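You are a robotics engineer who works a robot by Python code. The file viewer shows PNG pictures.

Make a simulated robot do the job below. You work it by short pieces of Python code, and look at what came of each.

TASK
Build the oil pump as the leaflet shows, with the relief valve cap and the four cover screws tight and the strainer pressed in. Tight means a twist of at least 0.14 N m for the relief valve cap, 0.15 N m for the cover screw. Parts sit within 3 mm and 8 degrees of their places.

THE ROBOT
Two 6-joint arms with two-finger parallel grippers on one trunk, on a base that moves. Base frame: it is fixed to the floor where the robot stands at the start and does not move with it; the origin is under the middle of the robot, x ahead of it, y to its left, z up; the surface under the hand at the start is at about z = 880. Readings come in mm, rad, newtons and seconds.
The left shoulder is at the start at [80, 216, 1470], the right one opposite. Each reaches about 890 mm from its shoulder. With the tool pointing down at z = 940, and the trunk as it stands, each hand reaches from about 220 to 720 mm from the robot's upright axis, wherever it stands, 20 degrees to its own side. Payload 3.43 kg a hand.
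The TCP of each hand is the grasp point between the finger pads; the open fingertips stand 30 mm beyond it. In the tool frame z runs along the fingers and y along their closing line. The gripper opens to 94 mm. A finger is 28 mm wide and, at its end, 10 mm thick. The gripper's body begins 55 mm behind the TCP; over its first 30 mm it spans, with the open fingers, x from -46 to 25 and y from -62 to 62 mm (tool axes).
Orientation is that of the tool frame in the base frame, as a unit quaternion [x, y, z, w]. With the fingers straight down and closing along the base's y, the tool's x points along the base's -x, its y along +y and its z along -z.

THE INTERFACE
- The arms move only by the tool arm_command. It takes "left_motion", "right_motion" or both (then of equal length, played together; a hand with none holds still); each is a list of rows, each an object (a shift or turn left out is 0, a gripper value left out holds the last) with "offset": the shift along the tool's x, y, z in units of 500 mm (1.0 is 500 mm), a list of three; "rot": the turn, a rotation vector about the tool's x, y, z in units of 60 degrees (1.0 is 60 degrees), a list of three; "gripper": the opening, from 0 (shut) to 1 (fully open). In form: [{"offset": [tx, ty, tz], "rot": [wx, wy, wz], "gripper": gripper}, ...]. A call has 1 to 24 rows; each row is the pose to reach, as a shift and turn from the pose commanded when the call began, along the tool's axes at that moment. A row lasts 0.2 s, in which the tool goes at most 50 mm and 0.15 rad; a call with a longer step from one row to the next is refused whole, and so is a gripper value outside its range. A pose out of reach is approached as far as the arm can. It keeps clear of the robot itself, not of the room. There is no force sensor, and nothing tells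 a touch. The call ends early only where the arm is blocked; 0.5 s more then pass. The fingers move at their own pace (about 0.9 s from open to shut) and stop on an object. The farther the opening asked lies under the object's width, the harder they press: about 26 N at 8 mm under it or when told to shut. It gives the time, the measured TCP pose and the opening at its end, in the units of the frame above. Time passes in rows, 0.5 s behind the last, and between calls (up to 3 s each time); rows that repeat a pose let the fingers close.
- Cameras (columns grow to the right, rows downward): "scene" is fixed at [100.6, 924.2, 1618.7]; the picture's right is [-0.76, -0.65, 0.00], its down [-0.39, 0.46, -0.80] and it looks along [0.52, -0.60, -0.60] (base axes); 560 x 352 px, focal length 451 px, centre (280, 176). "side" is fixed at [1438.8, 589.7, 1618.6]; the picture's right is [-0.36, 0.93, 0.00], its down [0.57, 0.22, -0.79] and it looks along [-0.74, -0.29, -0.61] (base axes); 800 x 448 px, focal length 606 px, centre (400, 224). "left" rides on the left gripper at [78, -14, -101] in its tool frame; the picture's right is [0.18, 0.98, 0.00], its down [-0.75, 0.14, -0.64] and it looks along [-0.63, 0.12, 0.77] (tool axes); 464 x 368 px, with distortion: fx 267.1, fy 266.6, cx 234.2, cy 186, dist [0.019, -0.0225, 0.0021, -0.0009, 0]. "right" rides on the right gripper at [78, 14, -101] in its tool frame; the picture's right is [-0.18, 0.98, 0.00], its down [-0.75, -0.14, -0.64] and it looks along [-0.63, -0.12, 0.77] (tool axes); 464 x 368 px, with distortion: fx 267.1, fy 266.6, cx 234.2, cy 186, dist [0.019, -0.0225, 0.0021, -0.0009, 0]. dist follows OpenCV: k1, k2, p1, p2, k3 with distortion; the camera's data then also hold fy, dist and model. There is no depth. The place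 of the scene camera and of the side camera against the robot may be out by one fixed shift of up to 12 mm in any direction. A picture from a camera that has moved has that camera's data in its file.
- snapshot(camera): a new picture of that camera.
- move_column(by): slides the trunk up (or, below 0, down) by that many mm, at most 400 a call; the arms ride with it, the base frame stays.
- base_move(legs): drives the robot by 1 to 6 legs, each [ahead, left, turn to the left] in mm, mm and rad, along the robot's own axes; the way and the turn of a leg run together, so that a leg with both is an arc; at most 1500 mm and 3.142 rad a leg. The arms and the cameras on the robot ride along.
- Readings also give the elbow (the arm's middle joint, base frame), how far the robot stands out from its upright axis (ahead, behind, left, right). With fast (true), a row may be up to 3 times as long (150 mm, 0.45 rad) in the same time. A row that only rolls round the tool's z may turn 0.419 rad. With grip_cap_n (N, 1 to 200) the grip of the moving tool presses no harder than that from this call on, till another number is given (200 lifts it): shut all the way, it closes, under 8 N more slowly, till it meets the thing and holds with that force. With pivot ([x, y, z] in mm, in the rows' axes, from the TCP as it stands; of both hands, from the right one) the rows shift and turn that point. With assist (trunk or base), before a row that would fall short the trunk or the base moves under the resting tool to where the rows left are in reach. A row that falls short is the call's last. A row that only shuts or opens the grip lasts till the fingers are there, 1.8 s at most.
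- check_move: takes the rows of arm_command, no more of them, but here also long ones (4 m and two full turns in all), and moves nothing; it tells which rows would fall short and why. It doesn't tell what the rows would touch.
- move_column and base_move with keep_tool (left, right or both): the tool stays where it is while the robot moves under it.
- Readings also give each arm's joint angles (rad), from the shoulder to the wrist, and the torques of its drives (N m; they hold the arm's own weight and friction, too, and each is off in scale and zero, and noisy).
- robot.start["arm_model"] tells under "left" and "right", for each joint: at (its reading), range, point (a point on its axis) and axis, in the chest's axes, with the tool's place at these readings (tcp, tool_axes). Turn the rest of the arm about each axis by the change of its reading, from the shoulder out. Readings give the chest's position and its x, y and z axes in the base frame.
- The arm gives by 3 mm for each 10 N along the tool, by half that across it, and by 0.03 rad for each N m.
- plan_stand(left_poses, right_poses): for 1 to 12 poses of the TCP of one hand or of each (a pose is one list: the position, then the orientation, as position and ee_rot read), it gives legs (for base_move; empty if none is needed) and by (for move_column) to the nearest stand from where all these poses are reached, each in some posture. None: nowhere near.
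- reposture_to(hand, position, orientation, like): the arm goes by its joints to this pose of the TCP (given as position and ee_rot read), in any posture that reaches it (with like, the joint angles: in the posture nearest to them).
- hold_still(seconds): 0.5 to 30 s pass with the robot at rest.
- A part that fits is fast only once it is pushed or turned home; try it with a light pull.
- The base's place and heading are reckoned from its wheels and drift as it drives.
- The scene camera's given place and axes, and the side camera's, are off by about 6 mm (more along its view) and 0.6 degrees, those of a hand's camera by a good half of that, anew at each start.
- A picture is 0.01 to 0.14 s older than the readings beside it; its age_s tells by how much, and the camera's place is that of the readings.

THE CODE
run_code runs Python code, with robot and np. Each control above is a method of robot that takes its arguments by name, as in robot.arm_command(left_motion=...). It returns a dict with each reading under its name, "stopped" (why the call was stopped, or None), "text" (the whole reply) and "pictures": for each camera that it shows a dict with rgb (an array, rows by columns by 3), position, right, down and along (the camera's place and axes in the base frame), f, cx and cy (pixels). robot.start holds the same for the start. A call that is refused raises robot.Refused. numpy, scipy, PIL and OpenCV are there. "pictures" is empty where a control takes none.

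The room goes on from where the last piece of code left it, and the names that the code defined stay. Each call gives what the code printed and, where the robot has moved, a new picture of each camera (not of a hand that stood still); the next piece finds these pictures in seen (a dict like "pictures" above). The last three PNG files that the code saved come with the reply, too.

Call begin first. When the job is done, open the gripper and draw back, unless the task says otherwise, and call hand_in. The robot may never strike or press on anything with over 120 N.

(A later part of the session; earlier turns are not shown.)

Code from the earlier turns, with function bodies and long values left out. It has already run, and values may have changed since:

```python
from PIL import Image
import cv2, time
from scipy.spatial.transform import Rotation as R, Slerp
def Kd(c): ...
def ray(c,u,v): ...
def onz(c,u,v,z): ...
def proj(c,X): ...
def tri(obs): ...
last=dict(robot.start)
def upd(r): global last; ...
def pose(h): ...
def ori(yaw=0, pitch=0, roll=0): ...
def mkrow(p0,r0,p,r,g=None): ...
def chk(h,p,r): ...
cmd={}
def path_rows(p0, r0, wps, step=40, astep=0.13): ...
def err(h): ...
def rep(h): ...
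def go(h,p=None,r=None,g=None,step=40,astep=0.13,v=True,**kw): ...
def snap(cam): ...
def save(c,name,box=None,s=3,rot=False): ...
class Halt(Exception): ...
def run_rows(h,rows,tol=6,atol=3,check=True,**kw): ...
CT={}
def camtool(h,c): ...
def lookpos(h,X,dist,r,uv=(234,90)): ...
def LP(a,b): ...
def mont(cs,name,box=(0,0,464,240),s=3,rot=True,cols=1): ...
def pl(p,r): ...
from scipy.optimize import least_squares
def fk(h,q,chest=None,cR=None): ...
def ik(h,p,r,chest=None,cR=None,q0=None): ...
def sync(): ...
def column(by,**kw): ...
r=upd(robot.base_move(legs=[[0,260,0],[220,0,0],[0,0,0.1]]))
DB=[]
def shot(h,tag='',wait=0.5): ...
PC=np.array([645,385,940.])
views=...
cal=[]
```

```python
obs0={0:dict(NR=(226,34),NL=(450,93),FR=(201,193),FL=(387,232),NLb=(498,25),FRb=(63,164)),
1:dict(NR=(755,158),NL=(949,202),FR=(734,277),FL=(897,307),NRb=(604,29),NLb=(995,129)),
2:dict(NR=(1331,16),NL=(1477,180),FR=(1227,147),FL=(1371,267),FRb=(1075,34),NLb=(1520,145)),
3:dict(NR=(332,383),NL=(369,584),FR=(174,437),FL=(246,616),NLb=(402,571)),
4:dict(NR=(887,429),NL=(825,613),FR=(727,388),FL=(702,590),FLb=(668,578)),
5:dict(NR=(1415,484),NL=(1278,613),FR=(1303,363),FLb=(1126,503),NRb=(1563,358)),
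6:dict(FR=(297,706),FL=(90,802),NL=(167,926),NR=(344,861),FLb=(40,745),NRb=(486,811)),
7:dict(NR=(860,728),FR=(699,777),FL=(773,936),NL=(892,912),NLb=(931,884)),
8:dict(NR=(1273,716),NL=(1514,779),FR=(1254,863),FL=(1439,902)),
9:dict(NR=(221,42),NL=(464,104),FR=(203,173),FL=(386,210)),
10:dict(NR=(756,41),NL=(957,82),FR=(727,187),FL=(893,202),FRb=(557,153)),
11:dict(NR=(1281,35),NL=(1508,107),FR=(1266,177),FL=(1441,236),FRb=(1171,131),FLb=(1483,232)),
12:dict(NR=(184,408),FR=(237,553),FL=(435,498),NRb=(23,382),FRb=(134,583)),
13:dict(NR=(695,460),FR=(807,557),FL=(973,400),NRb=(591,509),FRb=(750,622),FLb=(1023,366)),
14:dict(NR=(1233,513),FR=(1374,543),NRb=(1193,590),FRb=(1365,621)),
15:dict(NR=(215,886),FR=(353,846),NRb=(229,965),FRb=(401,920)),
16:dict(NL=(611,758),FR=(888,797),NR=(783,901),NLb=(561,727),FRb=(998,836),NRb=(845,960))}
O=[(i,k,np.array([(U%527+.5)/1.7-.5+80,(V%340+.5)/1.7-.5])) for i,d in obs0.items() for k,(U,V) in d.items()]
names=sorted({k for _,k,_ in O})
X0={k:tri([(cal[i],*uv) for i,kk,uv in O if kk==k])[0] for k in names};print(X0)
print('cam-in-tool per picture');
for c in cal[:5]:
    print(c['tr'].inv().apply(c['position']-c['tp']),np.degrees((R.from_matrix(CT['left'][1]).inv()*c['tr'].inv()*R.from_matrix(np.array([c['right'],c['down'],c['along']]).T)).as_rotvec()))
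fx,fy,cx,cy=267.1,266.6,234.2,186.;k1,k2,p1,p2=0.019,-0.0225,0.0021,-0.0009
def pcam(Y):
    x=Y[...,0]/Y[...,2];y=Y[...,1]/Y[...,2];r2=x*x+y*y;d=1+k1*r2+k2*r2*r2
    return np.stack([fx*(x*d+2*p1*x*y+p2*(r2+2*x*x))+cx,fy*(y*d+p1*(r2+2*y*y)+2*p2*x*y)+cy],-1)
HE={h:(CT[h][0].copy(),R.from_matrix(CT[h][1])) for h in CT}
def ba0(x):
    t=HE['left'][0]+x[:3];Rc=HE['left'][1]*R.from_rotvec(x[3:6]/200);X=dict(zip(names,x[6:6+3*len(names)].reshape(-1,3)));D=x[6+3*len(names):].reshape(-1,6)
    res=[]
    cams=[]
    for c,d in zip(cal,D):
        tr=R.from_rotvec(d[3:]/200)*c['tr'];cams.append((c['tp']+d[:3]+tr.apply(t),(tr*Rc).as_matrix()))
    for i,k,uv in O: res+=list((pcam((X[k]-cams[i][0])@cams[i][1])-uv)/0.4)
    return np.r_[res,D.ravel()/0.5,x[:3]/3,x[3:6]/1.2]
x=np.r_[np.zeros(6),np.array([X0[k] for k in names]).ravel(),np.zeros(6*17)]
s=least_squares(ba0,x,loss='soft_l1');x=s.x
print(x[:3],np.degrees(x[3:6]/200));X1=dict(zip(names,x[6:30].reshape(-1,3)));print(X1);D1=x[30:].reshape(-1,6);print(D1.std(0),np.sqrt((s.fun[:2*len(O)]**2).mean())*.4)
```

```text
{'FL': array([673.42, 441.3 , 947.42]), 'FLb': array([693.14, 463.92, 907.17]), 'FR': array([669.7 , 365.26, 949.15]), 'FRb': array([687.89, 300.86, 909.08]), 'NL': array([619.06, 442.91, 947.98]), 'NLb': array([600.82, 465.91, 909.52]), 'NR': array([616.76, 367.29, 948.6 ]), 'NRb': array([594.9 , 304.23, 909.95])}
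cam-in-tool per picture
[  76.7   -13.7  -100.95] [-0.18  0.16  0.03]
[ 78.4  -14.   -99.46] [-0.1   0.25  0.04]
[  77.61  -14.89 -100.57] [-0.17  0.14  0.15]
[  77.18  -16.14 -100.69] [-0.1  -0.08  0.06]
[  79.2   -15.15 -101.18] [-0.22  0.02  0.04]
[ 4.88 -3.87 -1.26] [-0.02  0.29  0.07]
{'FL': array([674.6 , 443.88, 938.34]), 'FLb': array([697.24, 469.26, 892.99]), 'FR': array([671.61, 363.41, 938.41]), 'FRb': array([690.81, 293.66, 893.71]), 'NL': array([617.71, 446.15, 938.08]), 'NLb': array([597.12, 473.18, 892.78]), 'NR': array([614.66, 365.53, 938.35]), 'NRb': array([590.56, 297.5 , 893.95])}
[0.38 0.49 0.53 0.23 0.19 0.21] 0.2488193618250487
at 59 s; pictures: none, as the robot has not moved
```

```python
HE['left']=(HE['left'][0]+x[:3],HE['left'][1]*R.from_rotvec(x[3:6]/200))
for c,d in zip(cal,D1):
    c['fp']=c['tp']+d[:3];c['fr']=R.from_rotvec(d[3:]/200)*c['tr']
# nominal camera in tool (mean of reported)
NOM={}
def nomcam(h,cs):
    t=np.mean([c['tr'].inv().apply(c['position']-c['tp']) for c in cs],0)
    r=R.concatenate([c['tr'].inv()*R.from_matrix(np.array([c['right'],c['down'],c['along']]).T) for c in cs]).mean()
    return t,r
NOM['left']=nomcam('left',cal);print(NOM['left'][0],NOM['left'][1].as_matrix())
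def campose(c):
    p,r=(c['fp'],c['fr']) if 'fp' in c else (c['mp'],c['mr']) if 'mp' in c else (c['tp'],c['tr'])
    t,Rc=HE[c['h']];return p+r.apply(t),(r*Rc).as_matrix()
def pj(c,X):
    p,M=campose(c);return pcam((np.asarray(X,float)-p)@M)
KK=np.array([[fx,0,cx],[0,fy,cy],[0,0,1]]);DD=np.array([k1,k2,p1,p2,0])
def ry(c,u,v):
    p,M=campose(c);x,y=cv2.undistortPoints(np.array([[[u,v]]],float),KK,DD)[0,0];d=M@[x,y,1];return p,d/np.linalg.norm(d)
def oz(c,u,v,z):
    p,d=ry(c,u,v);return p+d*(z-p[2])/d[2]
def tr3(obs):
    A=np.zeros((3,3));b=np.zeros(3)
    for c,u,v in obs:
        p,d=ry(c,u,v);M=np.eye(3)-np.outer(d,d);A+=M;b+=M@p
    X=np.linalg.solve(A,b);return X,[np.round(pj(c,X)-[u,v],1) for c,u,v in obs]
def rect(c,O,yaw=0,hw=(60,60),s=8,grid=10,gain=None):
    # top view: picture up = +x, picture left = +y ; O centre (3d)
    a=(np.arange(int(2*hw[0]*s))+.5)/s-hw[0];b=(np.arange(int(2*hw[1]*s))+.5)/s-hw[1]
    A,B=np.meshgrid(-a,-b,indexing='ij');Rz=R.from_euler('z',yaw,degrees=True).as_matrix()
    X=np.stack([A,B,0*A],-1)@Rz.T+O;uv=pj(c,X).astype(np.float32)
    im=cv2.remap(c['rgb'],uv[...,0],uv[...,1],cv2.INTER_CUBIC)
    if gain: im=(255*(im/255.)**gain).astype(np.uint8)
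    if grid:
        for g in np.arange(-200,201,grid):
            for k in np.arange(-200,201,grid):
                cv2.drawMarker(im,(int((hw[1]-k)*s),int((hw[0]-g)*s)),(255,0,0) if (g or k) else (0,255,0),cv2.MARKER_CROSS,5 if (g or k) else 13,1)
    return im
PO=np.mean([X1[k] for k in('FL','FR','NL','NR')],0);d=X1['FL']+X1['NL']-X1['FR']-X1['NR'];PY=np.degrees(np.arctan2(-d[0],d[1]));print(PO,PY)
for k in names: print(k,R.from_euler('z',-PY,degrees=True).apply(X1[k]-PO))
Image.fromarray(np.vstack([rect(cal[0],PO,PY,(45,90)),rect(cal[12],PO,PY,(45,90))])).save('a.png')
```

```text
[  77.62  -14.61 -100.37] [[ 0.18 -0.75 -0.63]
 [ 0.98  0.14  0.12]
 [-0.   -0.64  0.77]]
[644.64 404.74 938.3 ] -2.141426076676577
FL [28.47 40.23  0.04]
FLb [ 50.15  66.44 -45.31]
FR [ 28.49 -40.3    0.12]
FRb [  50.29 -109.28  -44.58]
NL [-28.47  40.38  -0.21]
NLb [-50.05  66.61 -45.52]
NR [-28.49 -40.31   0.06]
NRb [ -50.04 -109.18  -44.35]
at 59 s; pictures: a.png
```

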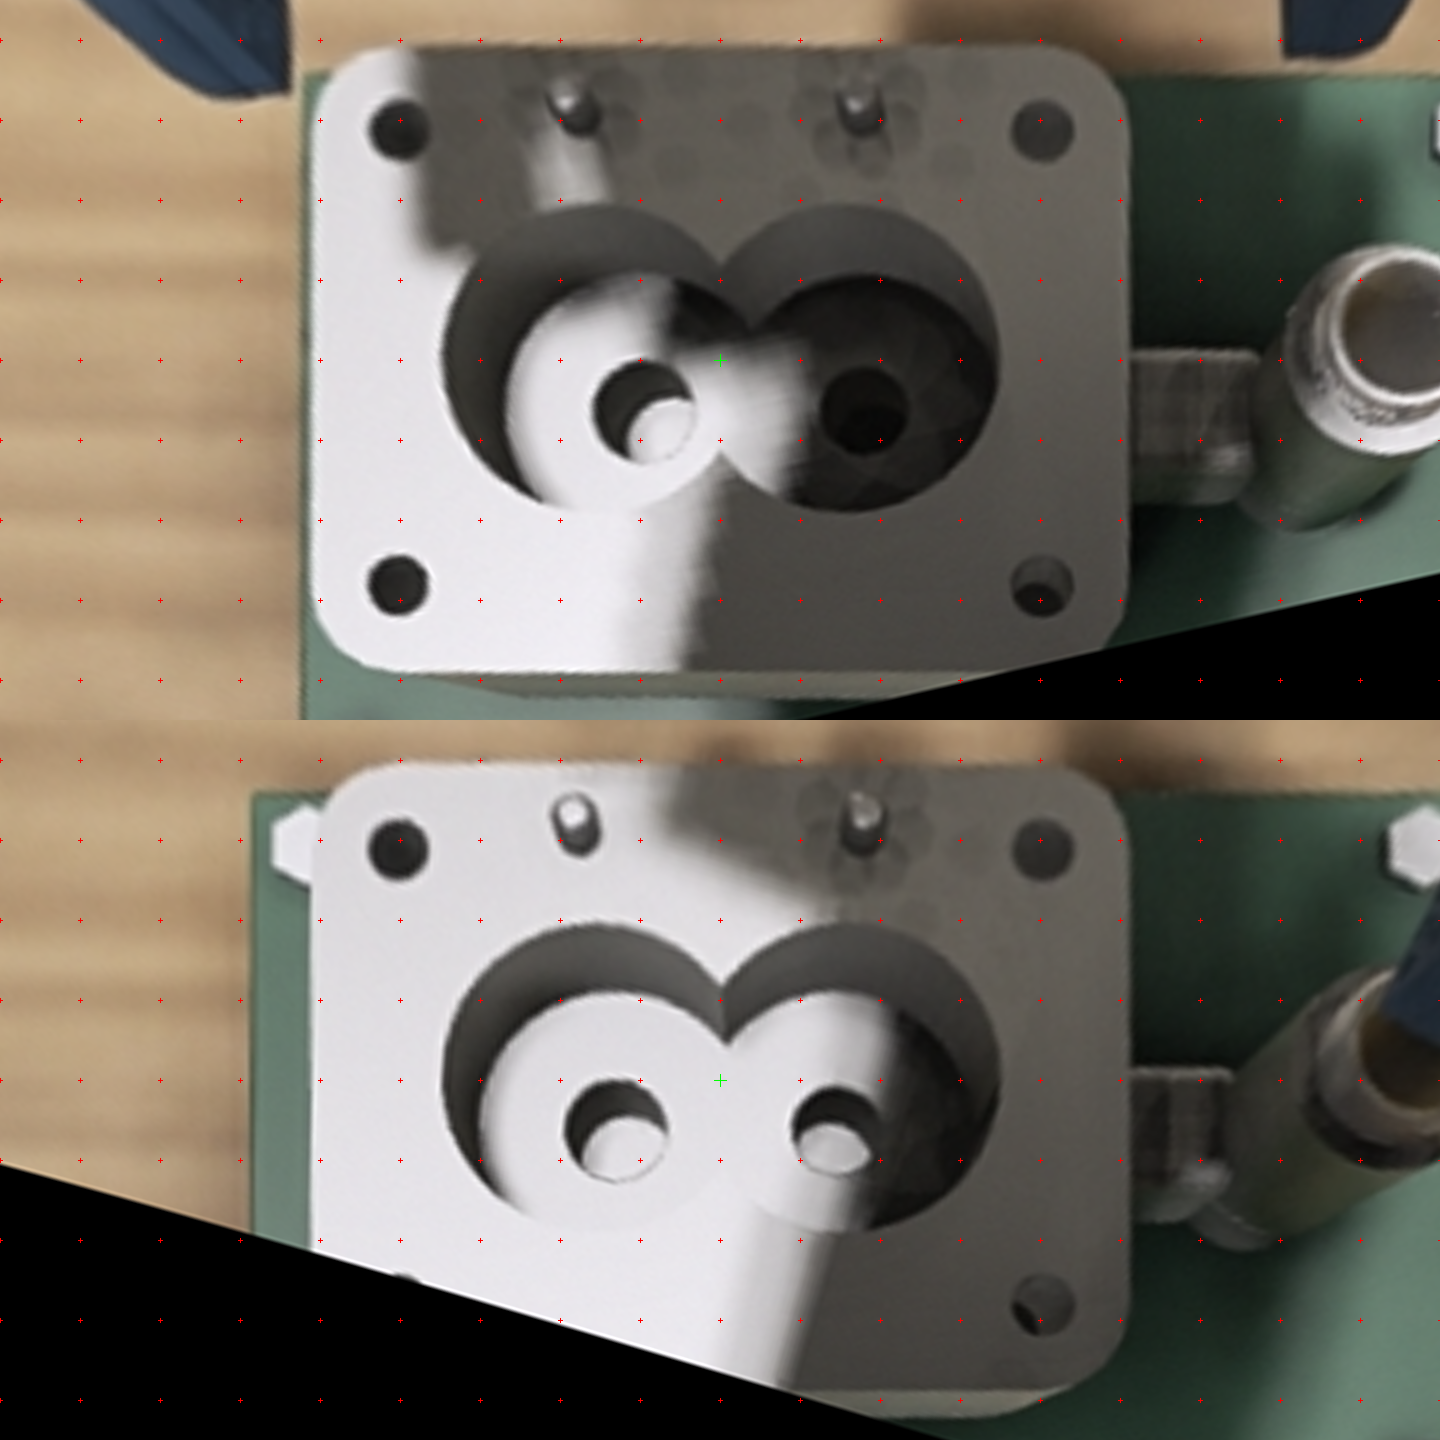

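```python
from scipy.ndimage import map_coordinates, gaussian_filter
MP=dict(hx=28.48,hy=40.3,hr=3.9,by=15.3,br=19.4,ox=39.3,oy=51.2,fz=-22.,r1=6.2,r2=7.2,tx=0.,ty=-80.,tz=12.,tr=6.6,jz=-48.,jx=59.,jy1=75.5,jy2=-118.)
t_,e_=tr3([(cal[0],100+178/6-.5,358/6-.5),(cal[6],(453+.5)/1.7+79.5,(744-680+.5)/1.7-.5),(cal[10],(616-527)/1.7+79.8,122/1.7-.2),(cal[15],305/1.7+79.8,(958-680)/1.7-.2)])
PR=R.from_euler('z',PY,degrees=True);t_=PR.inv().apply(t_-PO);print(t_,e_);MP['ty']=t_[1];MP['tz']=t_[2]
def circ(cx_,cy_,z,r,n,a0=0,a1=360):
    a=np.radians(np.linspace(a0,a1,n,endpoint=(a1-a0<360)));return np.c_[cx_+r*np.cos(a),cy_+r*np.sin(a),z+0*a],np.c_[-np.sin(a),np.cos(a),0*a]
def seg(a,b,n):
    a=np.array(a,float);b=np.array(b,float);t=np.linspace(0,1,n)[:,None];return a+(b-a)*t,np.tile((b-a)/np.linalg.norm(b-a),(n,1))
def pump_model(m,parts=('holes','bores','outline','floor','tower','jig')):
    L=[]
    if 'holes' in parts:
        for sx in(1,-1):
            for sy in (1,-1): L.append(circ(sx*m['hx'],sy*m['hy'],0,m['hr'],16))
    if 'bores' in parts: L+=[circ(0,m['by'],0,m['br'],36,-42,222),circ(0,-m['by'],0,m['br'],36,138,402)]
    if 'outline' in parts:
        for s_ in(1,-1): L+=[seg([s_*m['ox'],-38,0],[s_*m['ox'],38,0],24),seg([-26,s_*m['oy'],0],[26,s_*m['oy'],0],18)]
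    if 'floor' in parts: L+=[circ(0,-m['by'],m['fz'],m['r1'],20),circ(0,m['by'],m['fz'],m['r2'],20)]
    if 'tower' in parts: L+=[circ(m['tx'],m['ty'],m['tz'],m['tr'],24)]
    if 'jig' in parts:
        for s_ in(1,-1): L+=[seg([s_*m['jx'],m['jy2']+3,m['jz']],[s_*m['jx'],m['jy1']-3,m['jz']],40)]
        for y in (m['jy1'],m['jy2']): L+=[seg([-m['jx']+3,y,m['jz']],[m['jx']-3,y,m['jz']],26)]
    return np.vstack([l[0] for l in L]),np.vstack([l[1] for l in L])
def pump_vis(X,C,m,top=0):
    # X model points, C camera centre, pump frame
    ok=np.ones(len(X),bool)
    for z in np.arange(-46,m['tz']+1,2.):
        k=X[:,2]<z-1.0; t=(z-X[:,2])/(C[2]-X[:,2]);Q=X+(C-X)*t[:,None]
        if z<=top:
            inb=(abs(Q[:,0])<m['ox']+2)&(abs(Q[:,1])<m['oy']+2)
            bore=(np.hypot(Q[:,0],abs(Q[:,1])-m['by'])<m['br']-1.5)&(z>m['fz'])
            ok&=~(k&inb&~bore)
        ok&=~(k&(np.hypot(Q[:,0],Q[:,1]-m['ty'])<13))
        if z<-15: ok&=~(k&(abs(Q[:,0])<10)&(Q[:,1]>m['ty'])&(Q[:,1]<-50))
    # jig edges facing the camera are double (top and bottom): keep, window is small
    return ok
def gripmask(c):
    im=cv2.GaussianBlur(c['rgb'],(3,3),0).astype(int)
    blue=(im[...,2]>im[...,0]+10)&(im[...,2]>im[...,1]+3)
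    blue=cv2.morphologyEx(blue.astype(np.uint8),cv2.MORPH_OPEN,np.ones((3,3),np.uint8))
    blue[:85]=0
    mk=cv2.dilate(blue,np.ones((9,9),np.uint8))>0;mk[215:]=True
    return mk
def edges(c,uv,nrm,w=3.,thr=6,pol=None):
    if 'fim' not in c: c['fim']=gaussian_filter(c['rgb'].astype(np.float32),(0.5,0.5,0))
    s_=np.arange(-w-1,w+1.01,0.25);pts=uv[:,None,:]+nrm[:,None,:]*s_[None,:,None];tg=nrm[:,::-1]*[1,-1]
    pr=0
    for o in(-.8,0,.8):
        q=pts+tg[:,None,:]*o
        pr=pr+np.stack([map_coordinates(c['fim'][...,k],[q[...,1],q[...,0]],order=3,mode='nearest') for k in range(3)],-1)/3
    dd=(pr[:,4:]-pr[:,:-4]);g=np.linalg.norm(dd,axis=-1)/1.73;ss=s_[2:-2]
    if pol is not None: g=np.maximum(dd.mean(-1)*np.reshape(pol,(-1,1)),0)
    gw=g*np.exp(-.5*(ss/(w*.8))**2);j=gw.argmax(1);i=np.arange(len(uv))
    for _ in range(3):
        j=np.clip(j,1,len(ss)-2);j=j+np.argmax(np.c_[g[i,j-1],g[i,j],g[i,j+1]],1)-1
    ok=(j>0)&(j<len(ss)-1);j=np.clip(j,1,len(ss)-2)
    a,b,d=g[i,j-1],g[i,j],g[i,j+1];off=ss[j]+0.25*np.clip(0.5*(a-d)/np.minimum(a-2*b+d,-1e-6),-1,1)
    return off,ok&(b>thr),b
def measure(c,X,T,vis=None,w=3.,thr=6,mask=True,pol=None):
    uv=pj(c,X);t=pj(c,X+0.2*T)-uv;t/=np.linalg.norm(t,axis=1)[:,None]+1e-9;nrm=t[:,::-1]*[1,-1]
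    ok=(uv[:,0]>3)&(uv[:,0]<460)&(uv[:,1]>3)&(uv[:,1]<364)
    if vis is not None: ok&=vis
    if mask:
        if 'mk' not in c:c['mk']=gripmask(c)
        ii=np.clip(uv.round().astype(int),0,[463,367]);ok&=~c['mk'][ii[:,1],ii[:,0]]
    idx=np.where(ok)[0]
    if len(idx)==0: return idx,uv[idx],nrm[idx]
    off,g,_=edges(c,uv[idx],nrm[idx],w,thr,None if pol is None else np.broadcast_to(pol,len(X))[idx]);idx=idx[g]
    return idx,uv[idx]+nrm[idx]*off[g,None],nrm[idx]
def meanpose(c):
    t,r=NOM[c['h']];r2=R.from_matrix(np.array([c['right'],c['down'],c['along']]).T)*r.inv()
    c['mr']=R.concatenate([r2,c['tr']]).mean();c['mp']=(c['tp']+c['position']-c['mr'].apply(t))/2
for c in cal: meanpose(c)
from scipy.sparse import lil_matrix
def fullba(cs,w,free_model=True,free_pump=True,hands=('left',)):
    global PO,PR
    keys=list(MP) if free_model else []
    X,T=pump_model(MP);Ms=[]
    for c in cs:
        C=PR.inv().apply(campose(c)[0]-PO);Ms.append(measure(c,PO+PR.apply(X),PR.apply(T),pump_vis(X,C,MP),w))
    nk=len(keys);nh=6*len(hands);n0=6+nh+nk
    def unpack(x):
        m=dict(MP);m.update({k:MP[k]+x[6+nh+i] for i,k in enumerate(keys)})
        he=dict(HE)
        for i,h in enumerate(hands): he[h]=(HE[h][0]+x[6+6*i:9+6*i],HE[h][1]*R.from_rotvec(x[9+6*i:12+6*i]/200))
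        return PO+x[:3],R.from_rotvec(x[3:6]/200)*PR,he,m,x[n0:].reshape(-1,6)
    def f(x):
        po,pr,he,m,D=unpack(x);Xw=po+pr.apply(pump_model(m)[0]);res=[]
        for c,d,(idx,uv,nr) in zip(cs,D,Ms):
            t,Rc=he[c['h']];tr=R.from_rotvec(d[3:]/200)*c['mr'];Y=(Xw[idx]-c['mp']-d[:3]-tr.apply(t))@(tr*Rc).as_matrix()
            e=((pcam(Y)-uv)*nr).sum(1)/0.35;e=np.sign(e)*np.sqrt(np.log1p(e*e))
            res.append(np.r_[e,d[:3]/0.4,d[3:]/0.3])
        return np.concatenate(res+[x[:6]*(0.001 if free_pump else 100)])
    x0=np.r_[np.zeros(n0),np.concatenate([np.r_[c.get('fp',c['mp'])-c['mp'],(c.get('fr',c['mr'])*c['mr'].inv()).as_rotvec()*200] for c in cs])]
    for it in range(12):
        r0=f(x0);J=np.zeros((len(r0),len(x0)));eps=1e-4
        for j in range(n0): xx=x0.copy();xx[j]+=eps;J[:,j]=(f(xx)-r0)/eps
        bl=np.r_[0,np.cumsum([len(m_[0])+6 for m_ in Ms])]
        for j in range(6):
            xx=x0.copy();xx[n0+j::6]+=eps;dj=(f(xx)-r0)/eps
            for i in range(len(cs)): J[bl[i]:bl[i+1],n0+6*i+j]=dj[bl[i]:bl[i+1]]
        H=J.T@J+1e-6*np.eye(len(x0));dx=-np.linalg.solve(H,J.T@r0);a=1
        while (f(x0+a*dx)**2).sum()>(r0**2).sum() and a>1e-3:a/=2
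        x0=x0+a*dx
    PO,PR,he,m,D=unpack(x0);HE.update(he);MP.update(m)
    for c,d in zip(cs,D): c['fp']=c['mp']+d[:3];c['fr']=R.from_rotvec(d[3:]/200)*c['mr']
    print('n',len(r0),'rms',np.sqrt((r0**2).mean()),'D std',D.std(0),'sd',np.sqrt(np.diag(np.linalg.inv(H)))[:6+nh])
    print(PO,np.degrees(PR.as_rotvec()),{h:HE[h][0] for h in hands},{k:round(float(v),2) for k,v in MP.items()})
def overlay(c,Xs,box=(80,0,390,200),s=3,col=(255,0,0),gain=None,pts=None):
    im=c['rgb'] if not gain else (255*(c['rgb']/255.)**gain).astype(np.uint8)
    im=np.array(Image.fromarray(im).crop(box).resize((int((box[2]-box[0])*s),int((box[3]-box[1])*s)),Image.BICUBIC))
    if Xs is not None and len(Xs):
        for u,v in np.atleast_2d(pj(c,Xs)): 
            if abs(u)<2000 and abs(v)<2000: cv2.circle(im,(int(((u+.5-box[0])*s-.5)*16),int(((v+.5-box[1])*s-.5)*16)),20,col,-1,cv2.LINE_AA,4)
    if pts is not None:
        for u,v in pts: cv2.circle(im,(int(((u+.5-box[0])*s-.5)*16),int(((v+.5-box[1])*s-.5)*16)),20,(0,255,0),-1,cv2.LINE_AA,4)
    return im
def grid(ims,cols,name):
    hh=max(i.shape[0] for i in ims);ww=max(i.shape[1] for i in ims);rows=(len(ims)+cols-1)//cols;M=np.zeros((rows*hh,cols*ww,3),np.uint8)
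    for k,i in enumerate(ims): M[(k//cols)*hh:(k//cols)*hh+i.shape[0],(k%cols)*ww:(k%cols)*ww+i.shape[1]]=i
    Image.fromarray(M).save(name)
t0=time.time()
fullba(cal,4);fullba(cal,2.5);fullba(cal,1.5);print(time.time()-t0)
X,T=pump_model(MP);grid([overlay(cal[i],PO+PR.apply(X),s=2.6) for i in (0,1,6,10,13,16)],2,'a.png')
```

```text
[  0.35 -83.04   8.  ] [array([ 0.9, -0.2]), array([-1.5,  1.2]), array([ 0.3, -2.2]), array([2.5, 1.7])]
n 4715 rms 0.6512173609336173 D std [0.39 0.34 0.37 0.1  0.16 0.13] sd [0.13 0.22 0.68 0.14 0.11 0.56 0.59 0.27 1.72 0.12 0.39 0.41]
[645.05 405.24 937.23] [-0.01  0.03 -2.09] {'left': array([  85.04,  -17.79, -106.29])} {'hx': 29.38, 'hy': 41.54, 'hr': 3.94, 'by': 16.13, 'br': 19.92, 'ox': 40.59, 'oy': 52.75, 'fz': -24.52, 'r1': 6.46, 'r2': 7.45, 'tx': 0.2, 'ty': -85.27, 'tz': 11.7, 'tr': 7.91, 'jz': -49.17, 'jx': 62.59, 'jy1': 78.83, 'jy2': -123.4}
n 4773 rms 0.5166676963521196 D std [0.39 0.34 0.37 0.09 0.14 0.14] sd [0.13 0.22 0.68 0.13 0.1  0.55 0.59 0.26 1.72 0.12 0.38 0.4 ]
[645.04 405.23 937.26] [-0.   -0.   -2.04] {'left': array([  85.04,  -17.84, -106.22])} {'hx': 29.37, 'hy': 41.52, 'hr': 3.94, 'by': 16.13, 'br': 19.91, 'ox': 40.57, 'oy': 52.73, 'fz': -24.52, 'r1': 6.48, 'r2': 7.47, 'tx': 0.05, 'ty': -85.09, 'tz': 12.17, 'tr': 8.14, 'jz': -49.26, 'jx': 62.66, 'jy1': 78.84, 'jy2': -123.42}
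n 4769 rms 0.47137911261602866 D std [0.39 0.33 0.37 0.09 0.14 0.14] sd [0.13 0.22 0.68 0.13 0.1  0.54 0.59 0.26 1.72 0.12 0.38 0.4 ]
[645.04 405.23 937.26] [-0.01 -0.01 -2.03] {'left': array([  85.06,  -17.85, -106.25])} {'hx': 29.37, 'hy': 41.53, 'hr': 3.94, 'by': 16.13, 'br': 19.92, 'ox': 40.57, 'oy': 52.74, 'fz': -24.51, 'r1': 6.48, 'r2': 7.47, 'tx': 0.05, 'ty': -85.1, 'tz': 12.18, 'tr': 8.15, 'jz': -49.26, 'jx': 62.68, 'jy1': 78.86, 'jy2': -123.45}
8.208963871002197
at 59 s; pictures: a.png
```

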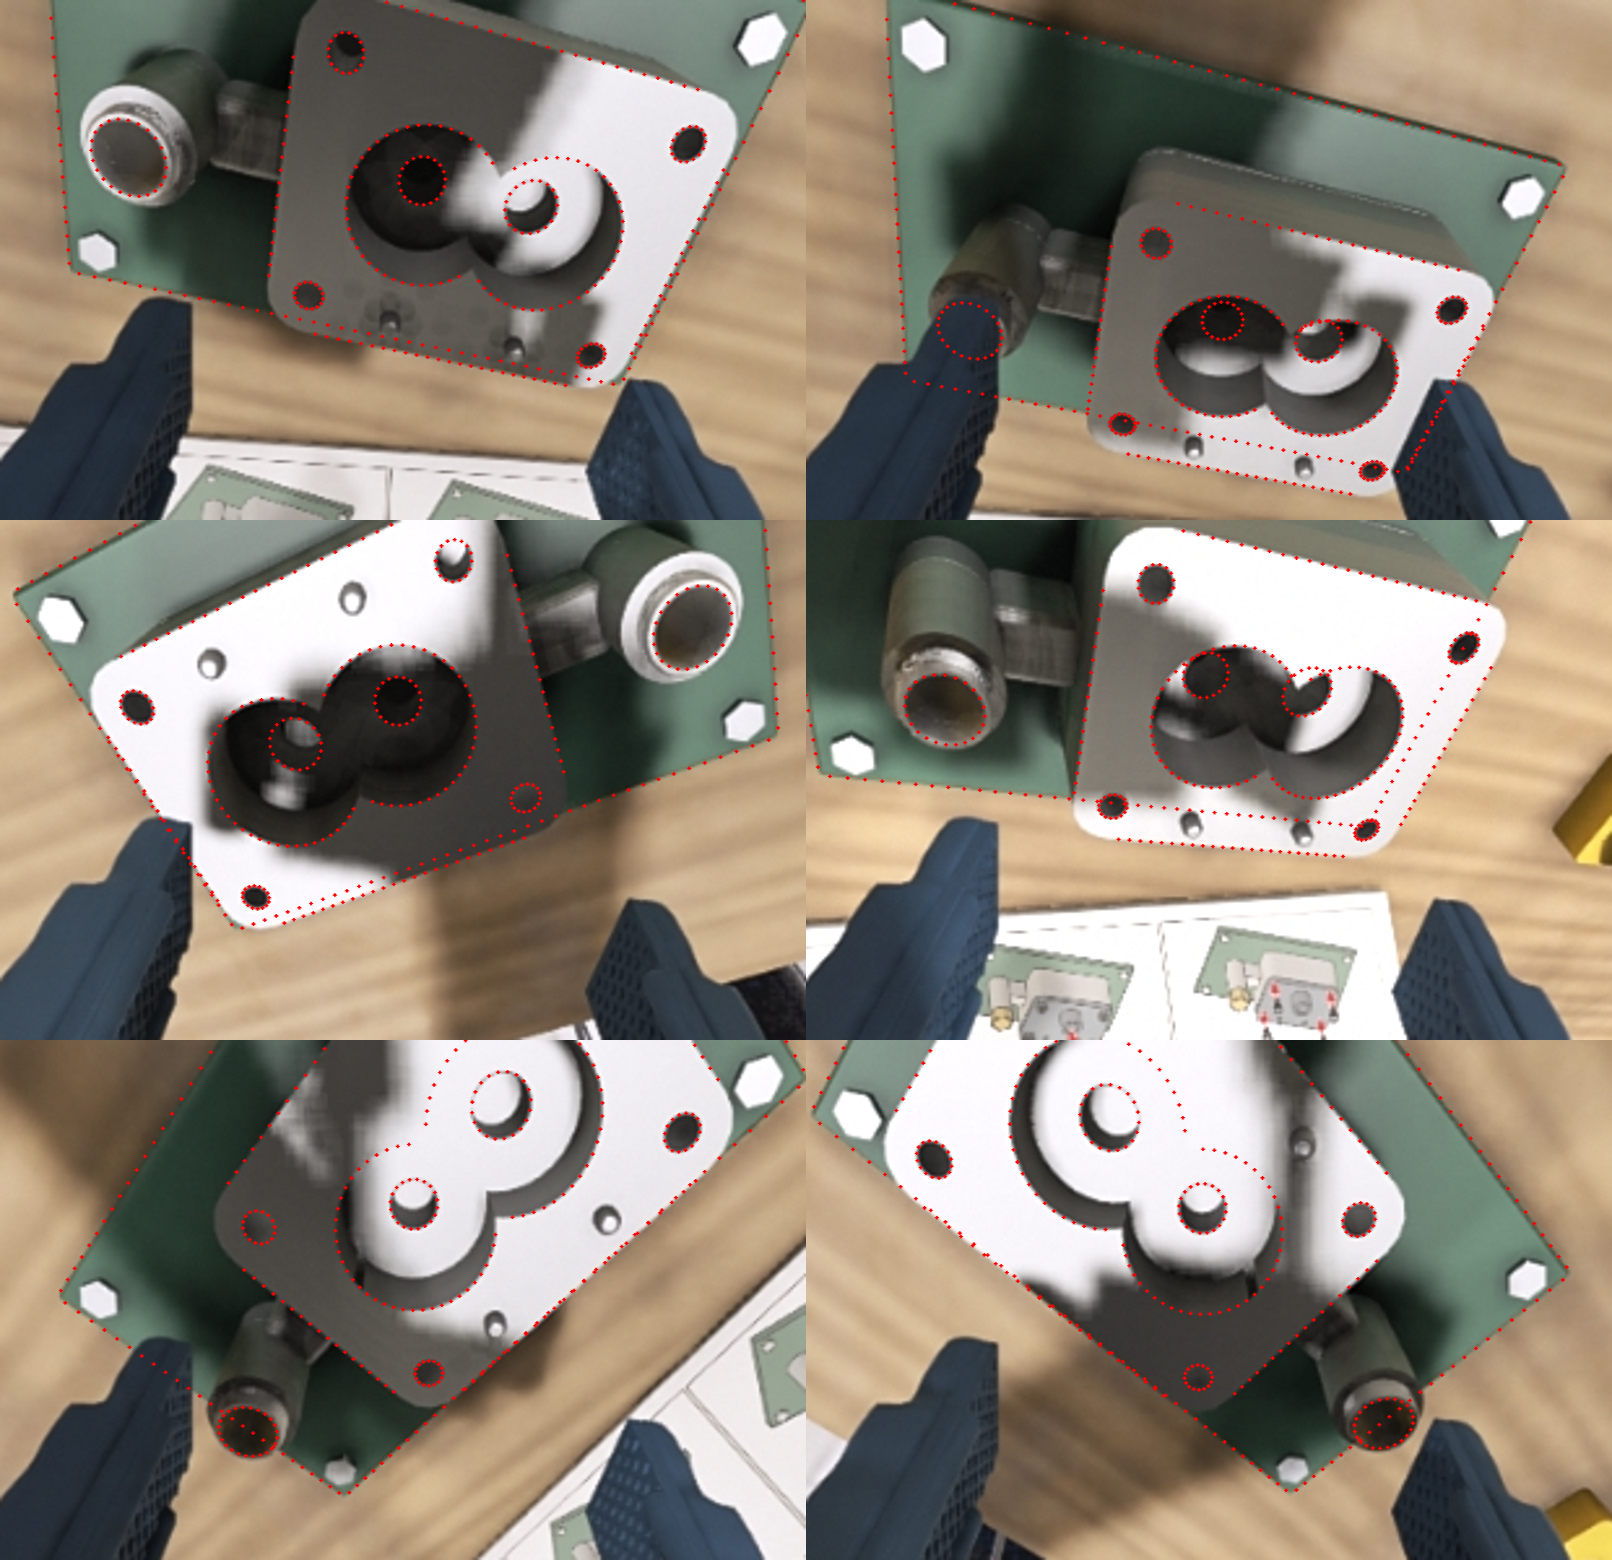

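```python
PC=PO+[0,-15,0]
go('left',[645,390,1015],ori(0),v=False)
V=[([650,300,1005],ori(0,0)),([600,320,1000],ori(0,0)),([580,400,1000],ori(0,0)),([600,480,1000],ori(0,0)),([670,490,1005],ori(0,0)),([690,400,1035],ori(0,0)),
([680,400,1100],ori(0,15)),([640,490,1100],ori(0,15)),([640,300,1100],ori(0,15)),([670,400,1180],ori(0,28)),([580,400,1090],ori(0,28)),([560,400,1000],ori(0,25)),([560,390,1000],ori(0,0))]
cal2=[]
for p,rr in V:
    go('left',p,rr,v=False);c=shot('left','cal');meanpose(c);cal2.append(c)
NOM['left']=nomcam('left',cal+cal2)
for c in cal+cal2: meanpose(c)
for w in (5,3,1.5,1.5): fullba(cal+cal2,w)
X,T=pump_model(MP);grid([overlay(c,PO+PR.apply(X),box=(0,0,464,230),s=1.15) for c in cal2],3,'a.png')
```

```text
n 7756 rms 0.6553191984071446 D std [0.42 0.29 0.33 0.1  0.12 0.13] sd [0.11 0.1  0.47 0.11 0.09 0.24 0.15 0.15 0.52 0.1  0.18 0.18]
[645.03 404.98 938.09] [ 0.01  0.01 -2.09] {'left': array([  84.49,  -17.42, -105.33])} {'hx': 29.09, 'hy': 41.12, 'hr': 3.86, 'by': 15.97, 'br': 19.71, 'ox': 40.19, 'oy': 52.23, 'fz': -24.41, 'r1': 6.4, 'r2': 7.39, 'tx': -0.02, 'ty': -84.27, 'tz': 12.05, 'tr': 8.03, 'jz': -48.95, 'jx': 62.13, 'jy1': 78.17, 'jy2': -122.34}
n 7679 rms 0.5424993372083401 D std [0.41 0.29 0.32 0.1  0.12 0.14] sd [0.11 0.1  0.47 0.11 0.09 0.24 0.15 0.15 0.52 0.09 0.18 0.18]
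[645.03 404.98 938.1 ] [ 0.01  0.   -2.09] {'left': array([  84.5 ,  -17.44, -105.33])} {'hx': 29.09, 'hy': 41.12, 'hr': 3.88, 'by': 15.97, 'br': 19.71, 'ox': 40.19, 'oy': 52.23, 'fz': -24.39, 'r1': 6.41, 'r2': 7.4, 'tx': -0.0, 'ty': -84.27, 'tz': 12.04, 'tr': 8.03, 'jz': -48.89, 'jx': 62.11, 'jy1': 78.16, 'jy2': -122.31}
n 7655 rms 0.47842784181919734 D std [0.41 0.28 0.31 0.1  0.13 0.15] sd [0.11 0.1  0.47 0.11 0.09 0.24 0.15 0.15 0.52 0.09 0.17 0.18]
[645.03 404.98 938.1 ] [ 0.   -0.   -2.09] {'left': array([  84.5 ,  -17.44, -105.33])} {'hx': 29.09, 'hy': 41.12, 'hr': 3.88, 'by': 15.97, 'br': 19.71, 'ox': 40.19, 'oy': 52.24, 'fz': -24.37, 'r1': 6.4, 'r2': 7.39, 'tx': 0.01, 'ty': -84.27, 'tz': 12.02, 'tr': 8.03, 'jz': -48.87, 'jx': 62.1, 'jy1': 78.16, 'jy2': -122.31}
n 7670 rms 0.4782307935100456 D std [0.42 0.28 0.31 0.1  0.14 0.15] sd [0.11 0.1  0.47 0.11 0.09 0.24 0.15 0.15 0.52 0.09 0.17 0.18]
[645.03 404.98 938.09] [-0.   -0.   -2.09] {'left': array([  84.51,  -17.45, -105.32])} {'hx': 29.09, 'hy': 41.13, 'hr': 3.88, 'by': 15.97, 'br': 19.71, 'ox': 40.19, 'oy': 52.24, 'fz': -24.36, 'r1': 6.4, 'r2': 7.39, 'tx': 0.0, 'ty': -84.28, 'tz': 12.03, 'tr': 8.03, 'jz': -48.87, 'jx': 62.11, 'jy1': 78.17, 'jy2': -122.31}
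at 85 s; pictures: scene, left, side, a.png
```

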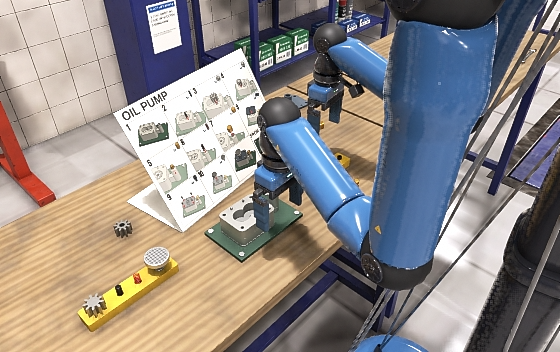

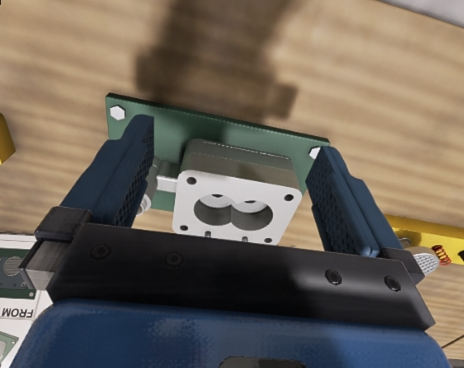

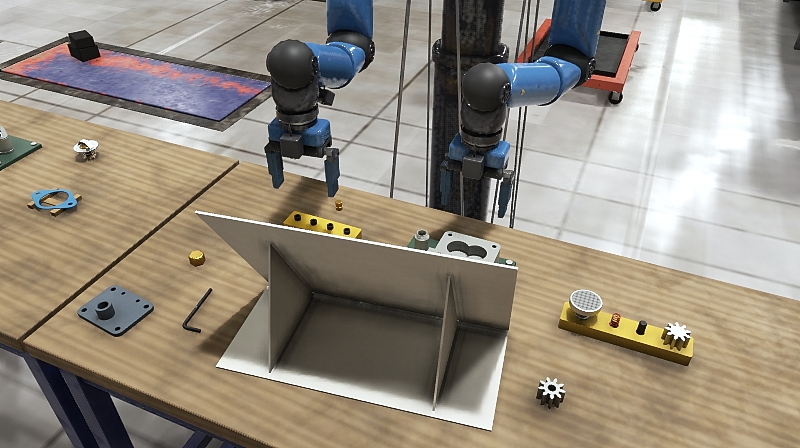

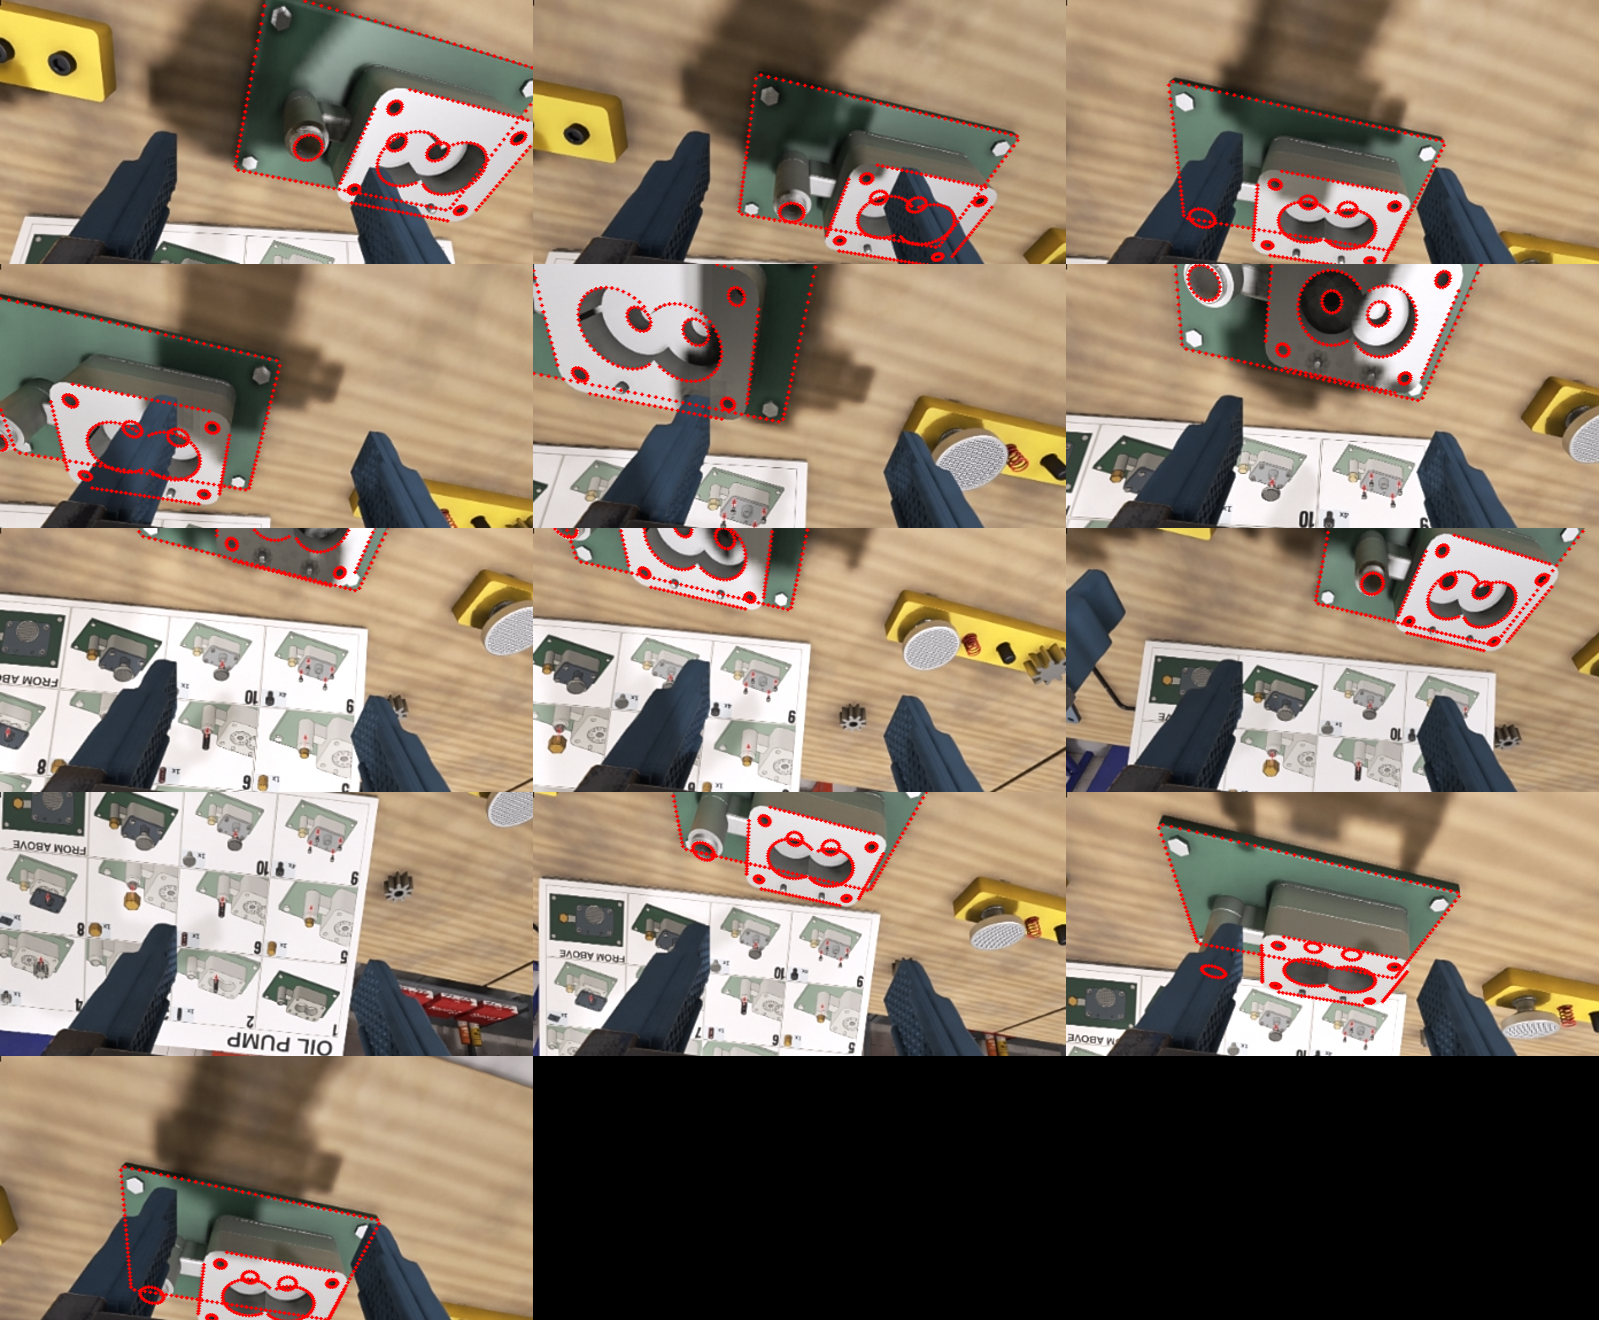

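```python
k=0.9972
for a in MP: MP[a]*=k
MP.update(hx=29,hy=41,by=16,ty=-84,tx=0,tz=12)
for w in (2,1.5): fullba(cal+cal2,w,free_model=False)
def shot2(h,tag='',wait=0.5):
    c=shot(h,tag,wait)
    if h in NOM: meanpose(c)
    return c
tray=[]
for p,rr in [([660,560,1020],ori(0)),([700,650,1010],ori(0)),([715,700,1010],ori(0)),([650,700,1000],ori(0)),([690,720,1010],ori(60)),([710,680,1010],ori(-40))]:
    go('left',p,rr,v=False);tray.append(shot2('left','tray'))
go('left',[620,720,1030],ori(20))
mont(tray,'a.png',box=(0,0,464,230),s=1.75,rot=False,cols=2)
viewsR=[(0,0,0,180,(234,70)),(0,0,0,195,(234,130)),(35,0,0,180,(234,70)),(70,0,0,180,(234,70)),(105,0,0,180,(234,70)),(140,0,0,180,(234,70)),(175,0,0,180,(234,70)),
(90,15,0,180,(234,70)),(30,25,0,185,(234,70)),(0,10,15,190,(234,70)),(0,10,-15,190,(234,70)),(-35,0,0,180,(234,70)),(-70,0,0,180,(234,70)),(-100,0,0,180,(234,70))]
for y,pi_,ro,d,uv in viewsR:
    rr=ori(y,pi_,ro);p=lookpos('right',PC,d,rr,uv)
    tips=np.array([p+rr.apply([x,yy,30]) for x in(-14,14) for yy in (-57,57)])
    q,e=ik('right',p,rr,q0=[-.8,.4,0,1.4,0,-1.7,np.radians(y)-0.8])
    print(y,pi_,ro,p,tips[:,2].min().round(),q,round(e,1))
```

```text
n 7664 rms 0.5064557089216388 D std [0.43 0.3  0.32 0.11 0.14 0.15] sd [0.1  0.1  0.47 0.08 0.09 0.24 0.12 0.15 0.47 0.09 0.18 0.18]
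[644.99 404.94 938.17] [-0.   -0.01 -2.09] {'left': array([  84.33,  -17.41, -104.91])} {'hx': 29.0, 'hy': 41.0, 'hr': 3.87, 'by': 16.0, 'br': 19.66, 'ox': 40.08, 'oy': 52.09, 'fz': -24.29, 'r1': 6.39, 'r2': 7.37, 'tx': 0.0, 'ty': -84.0, 'tz': 12.0, 'tr': 8.01, 'jz': -48.74, 'jx': 61.94, 'jy1': 77.95, 'jy2': -121.97}
n 7666 rms 0.48684363516256635 D std [0.43 0.3  0.32 0.11 0.13 0.15] sd [0.1  0.1  0.47 0.08 0.09 0.24 0.12 0.15 0.47 0.09 0.17 0.18]
[644.99 404.94 938.15] [-0.01 -0.01 -2.09] {'left': array([  84.34,  -17.41, -104.88])} {'hx': 29.0, 'hy': 41.0, 'hr': 3.87, 'by': 16.0, 'br': 19.66, 'ox': 40.08, 'oy': 52.09, 'fz': -24.29, 'r1': 6.39, 'r2': 7.37, 'tx': 0.0, 'ty': -84.0, 'tz': 12.0, 'tr': 8.01, 'jz': -48.74, 'jx': 61.94, 'jy1': 77.95, 'jy2': -121.97}
left at [ 619.3  721.5 1031.3] err [-0.7  1.5  1.3] aerr [-0.03 -0.47 -0.08] w 94.0 q [0.504, 0.197, 0.0, 1.737, 0.005, -1.929, -0.264] t 100.5
0 0 0 [ 672.51  385.37 1009.52] 980.0 [-0.65  0.37  1.42  0.   -1.79  0.76] 0.0
0 0 0 [ 632.38  392.91 1008.86] 979.0 [-0.72  0.3   1.51  0.   -1.82  0.83] 0.0
35 0 0 [ 670.34  402.   1009.52] 980.0 [-0.68  0.4   1.37  0.   -1.77  0.18] 0.0
70 0 0 [ 659.01  414.38 1009.52] 980.0 [-0.71  0.4   1.37  0.   -1.77 -0.4 ] 0.0
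105 0 0 [ 642.63  418.03 1009.52] 980.0 [-0.74  0.38  1.4   0.   -1.78 -0.98] 0.0
140 0 0 [ 627.12  411.62 1009.52] 980.0 [-0.86  1.01  0.03  2.86  1.23  1.78] 133.2
175 0 0 [ 618.1   397.48 1009.52] 980.0 [-0.3   0.14  1.53  0.31 -1.59  3.  ] 263.6
90 15 0 [ 649.91  398.07 1014.17] 982.0 [-0.62  0.24  1.59  0.2  -1.66 -0.81] 0.0
30 25 0 [ 639.6   381.79 1018.11] 985.0 [-0.76  0.06  1.8  -0.14 -1.45  0.33] 0.0
0 10 15 [ 655.81  364.87 1018.3 ] 973.0 [-0.61  0.13  1.75  0.09 -1.58  0.71] 0.0
0 10 -15 [ 655.42  407.24 1020.5 ] 975.0 [-0.83  0.44  1.32 -0.3  -1.85  0.89] 0.0
-35 0 0 [ 664.75  370.49 1009.52] 980.0 [-0.64  0.32  1.49  0.   -1.81  1.36] 0.0
-70 0 0 [ 649.86  362.75 1009.52] 980.0 [-1.22  0.01  1.52 -0.5  -1.36 -3.  ] 306.5
-100 0 0 [ 635.48  364.02 1009.52] 980.0 [-0.97  0.19  1.61 -0.13 -1.77 -3.  ] 183.0
at 100 s; pictures: scene, left, side, a.png
```

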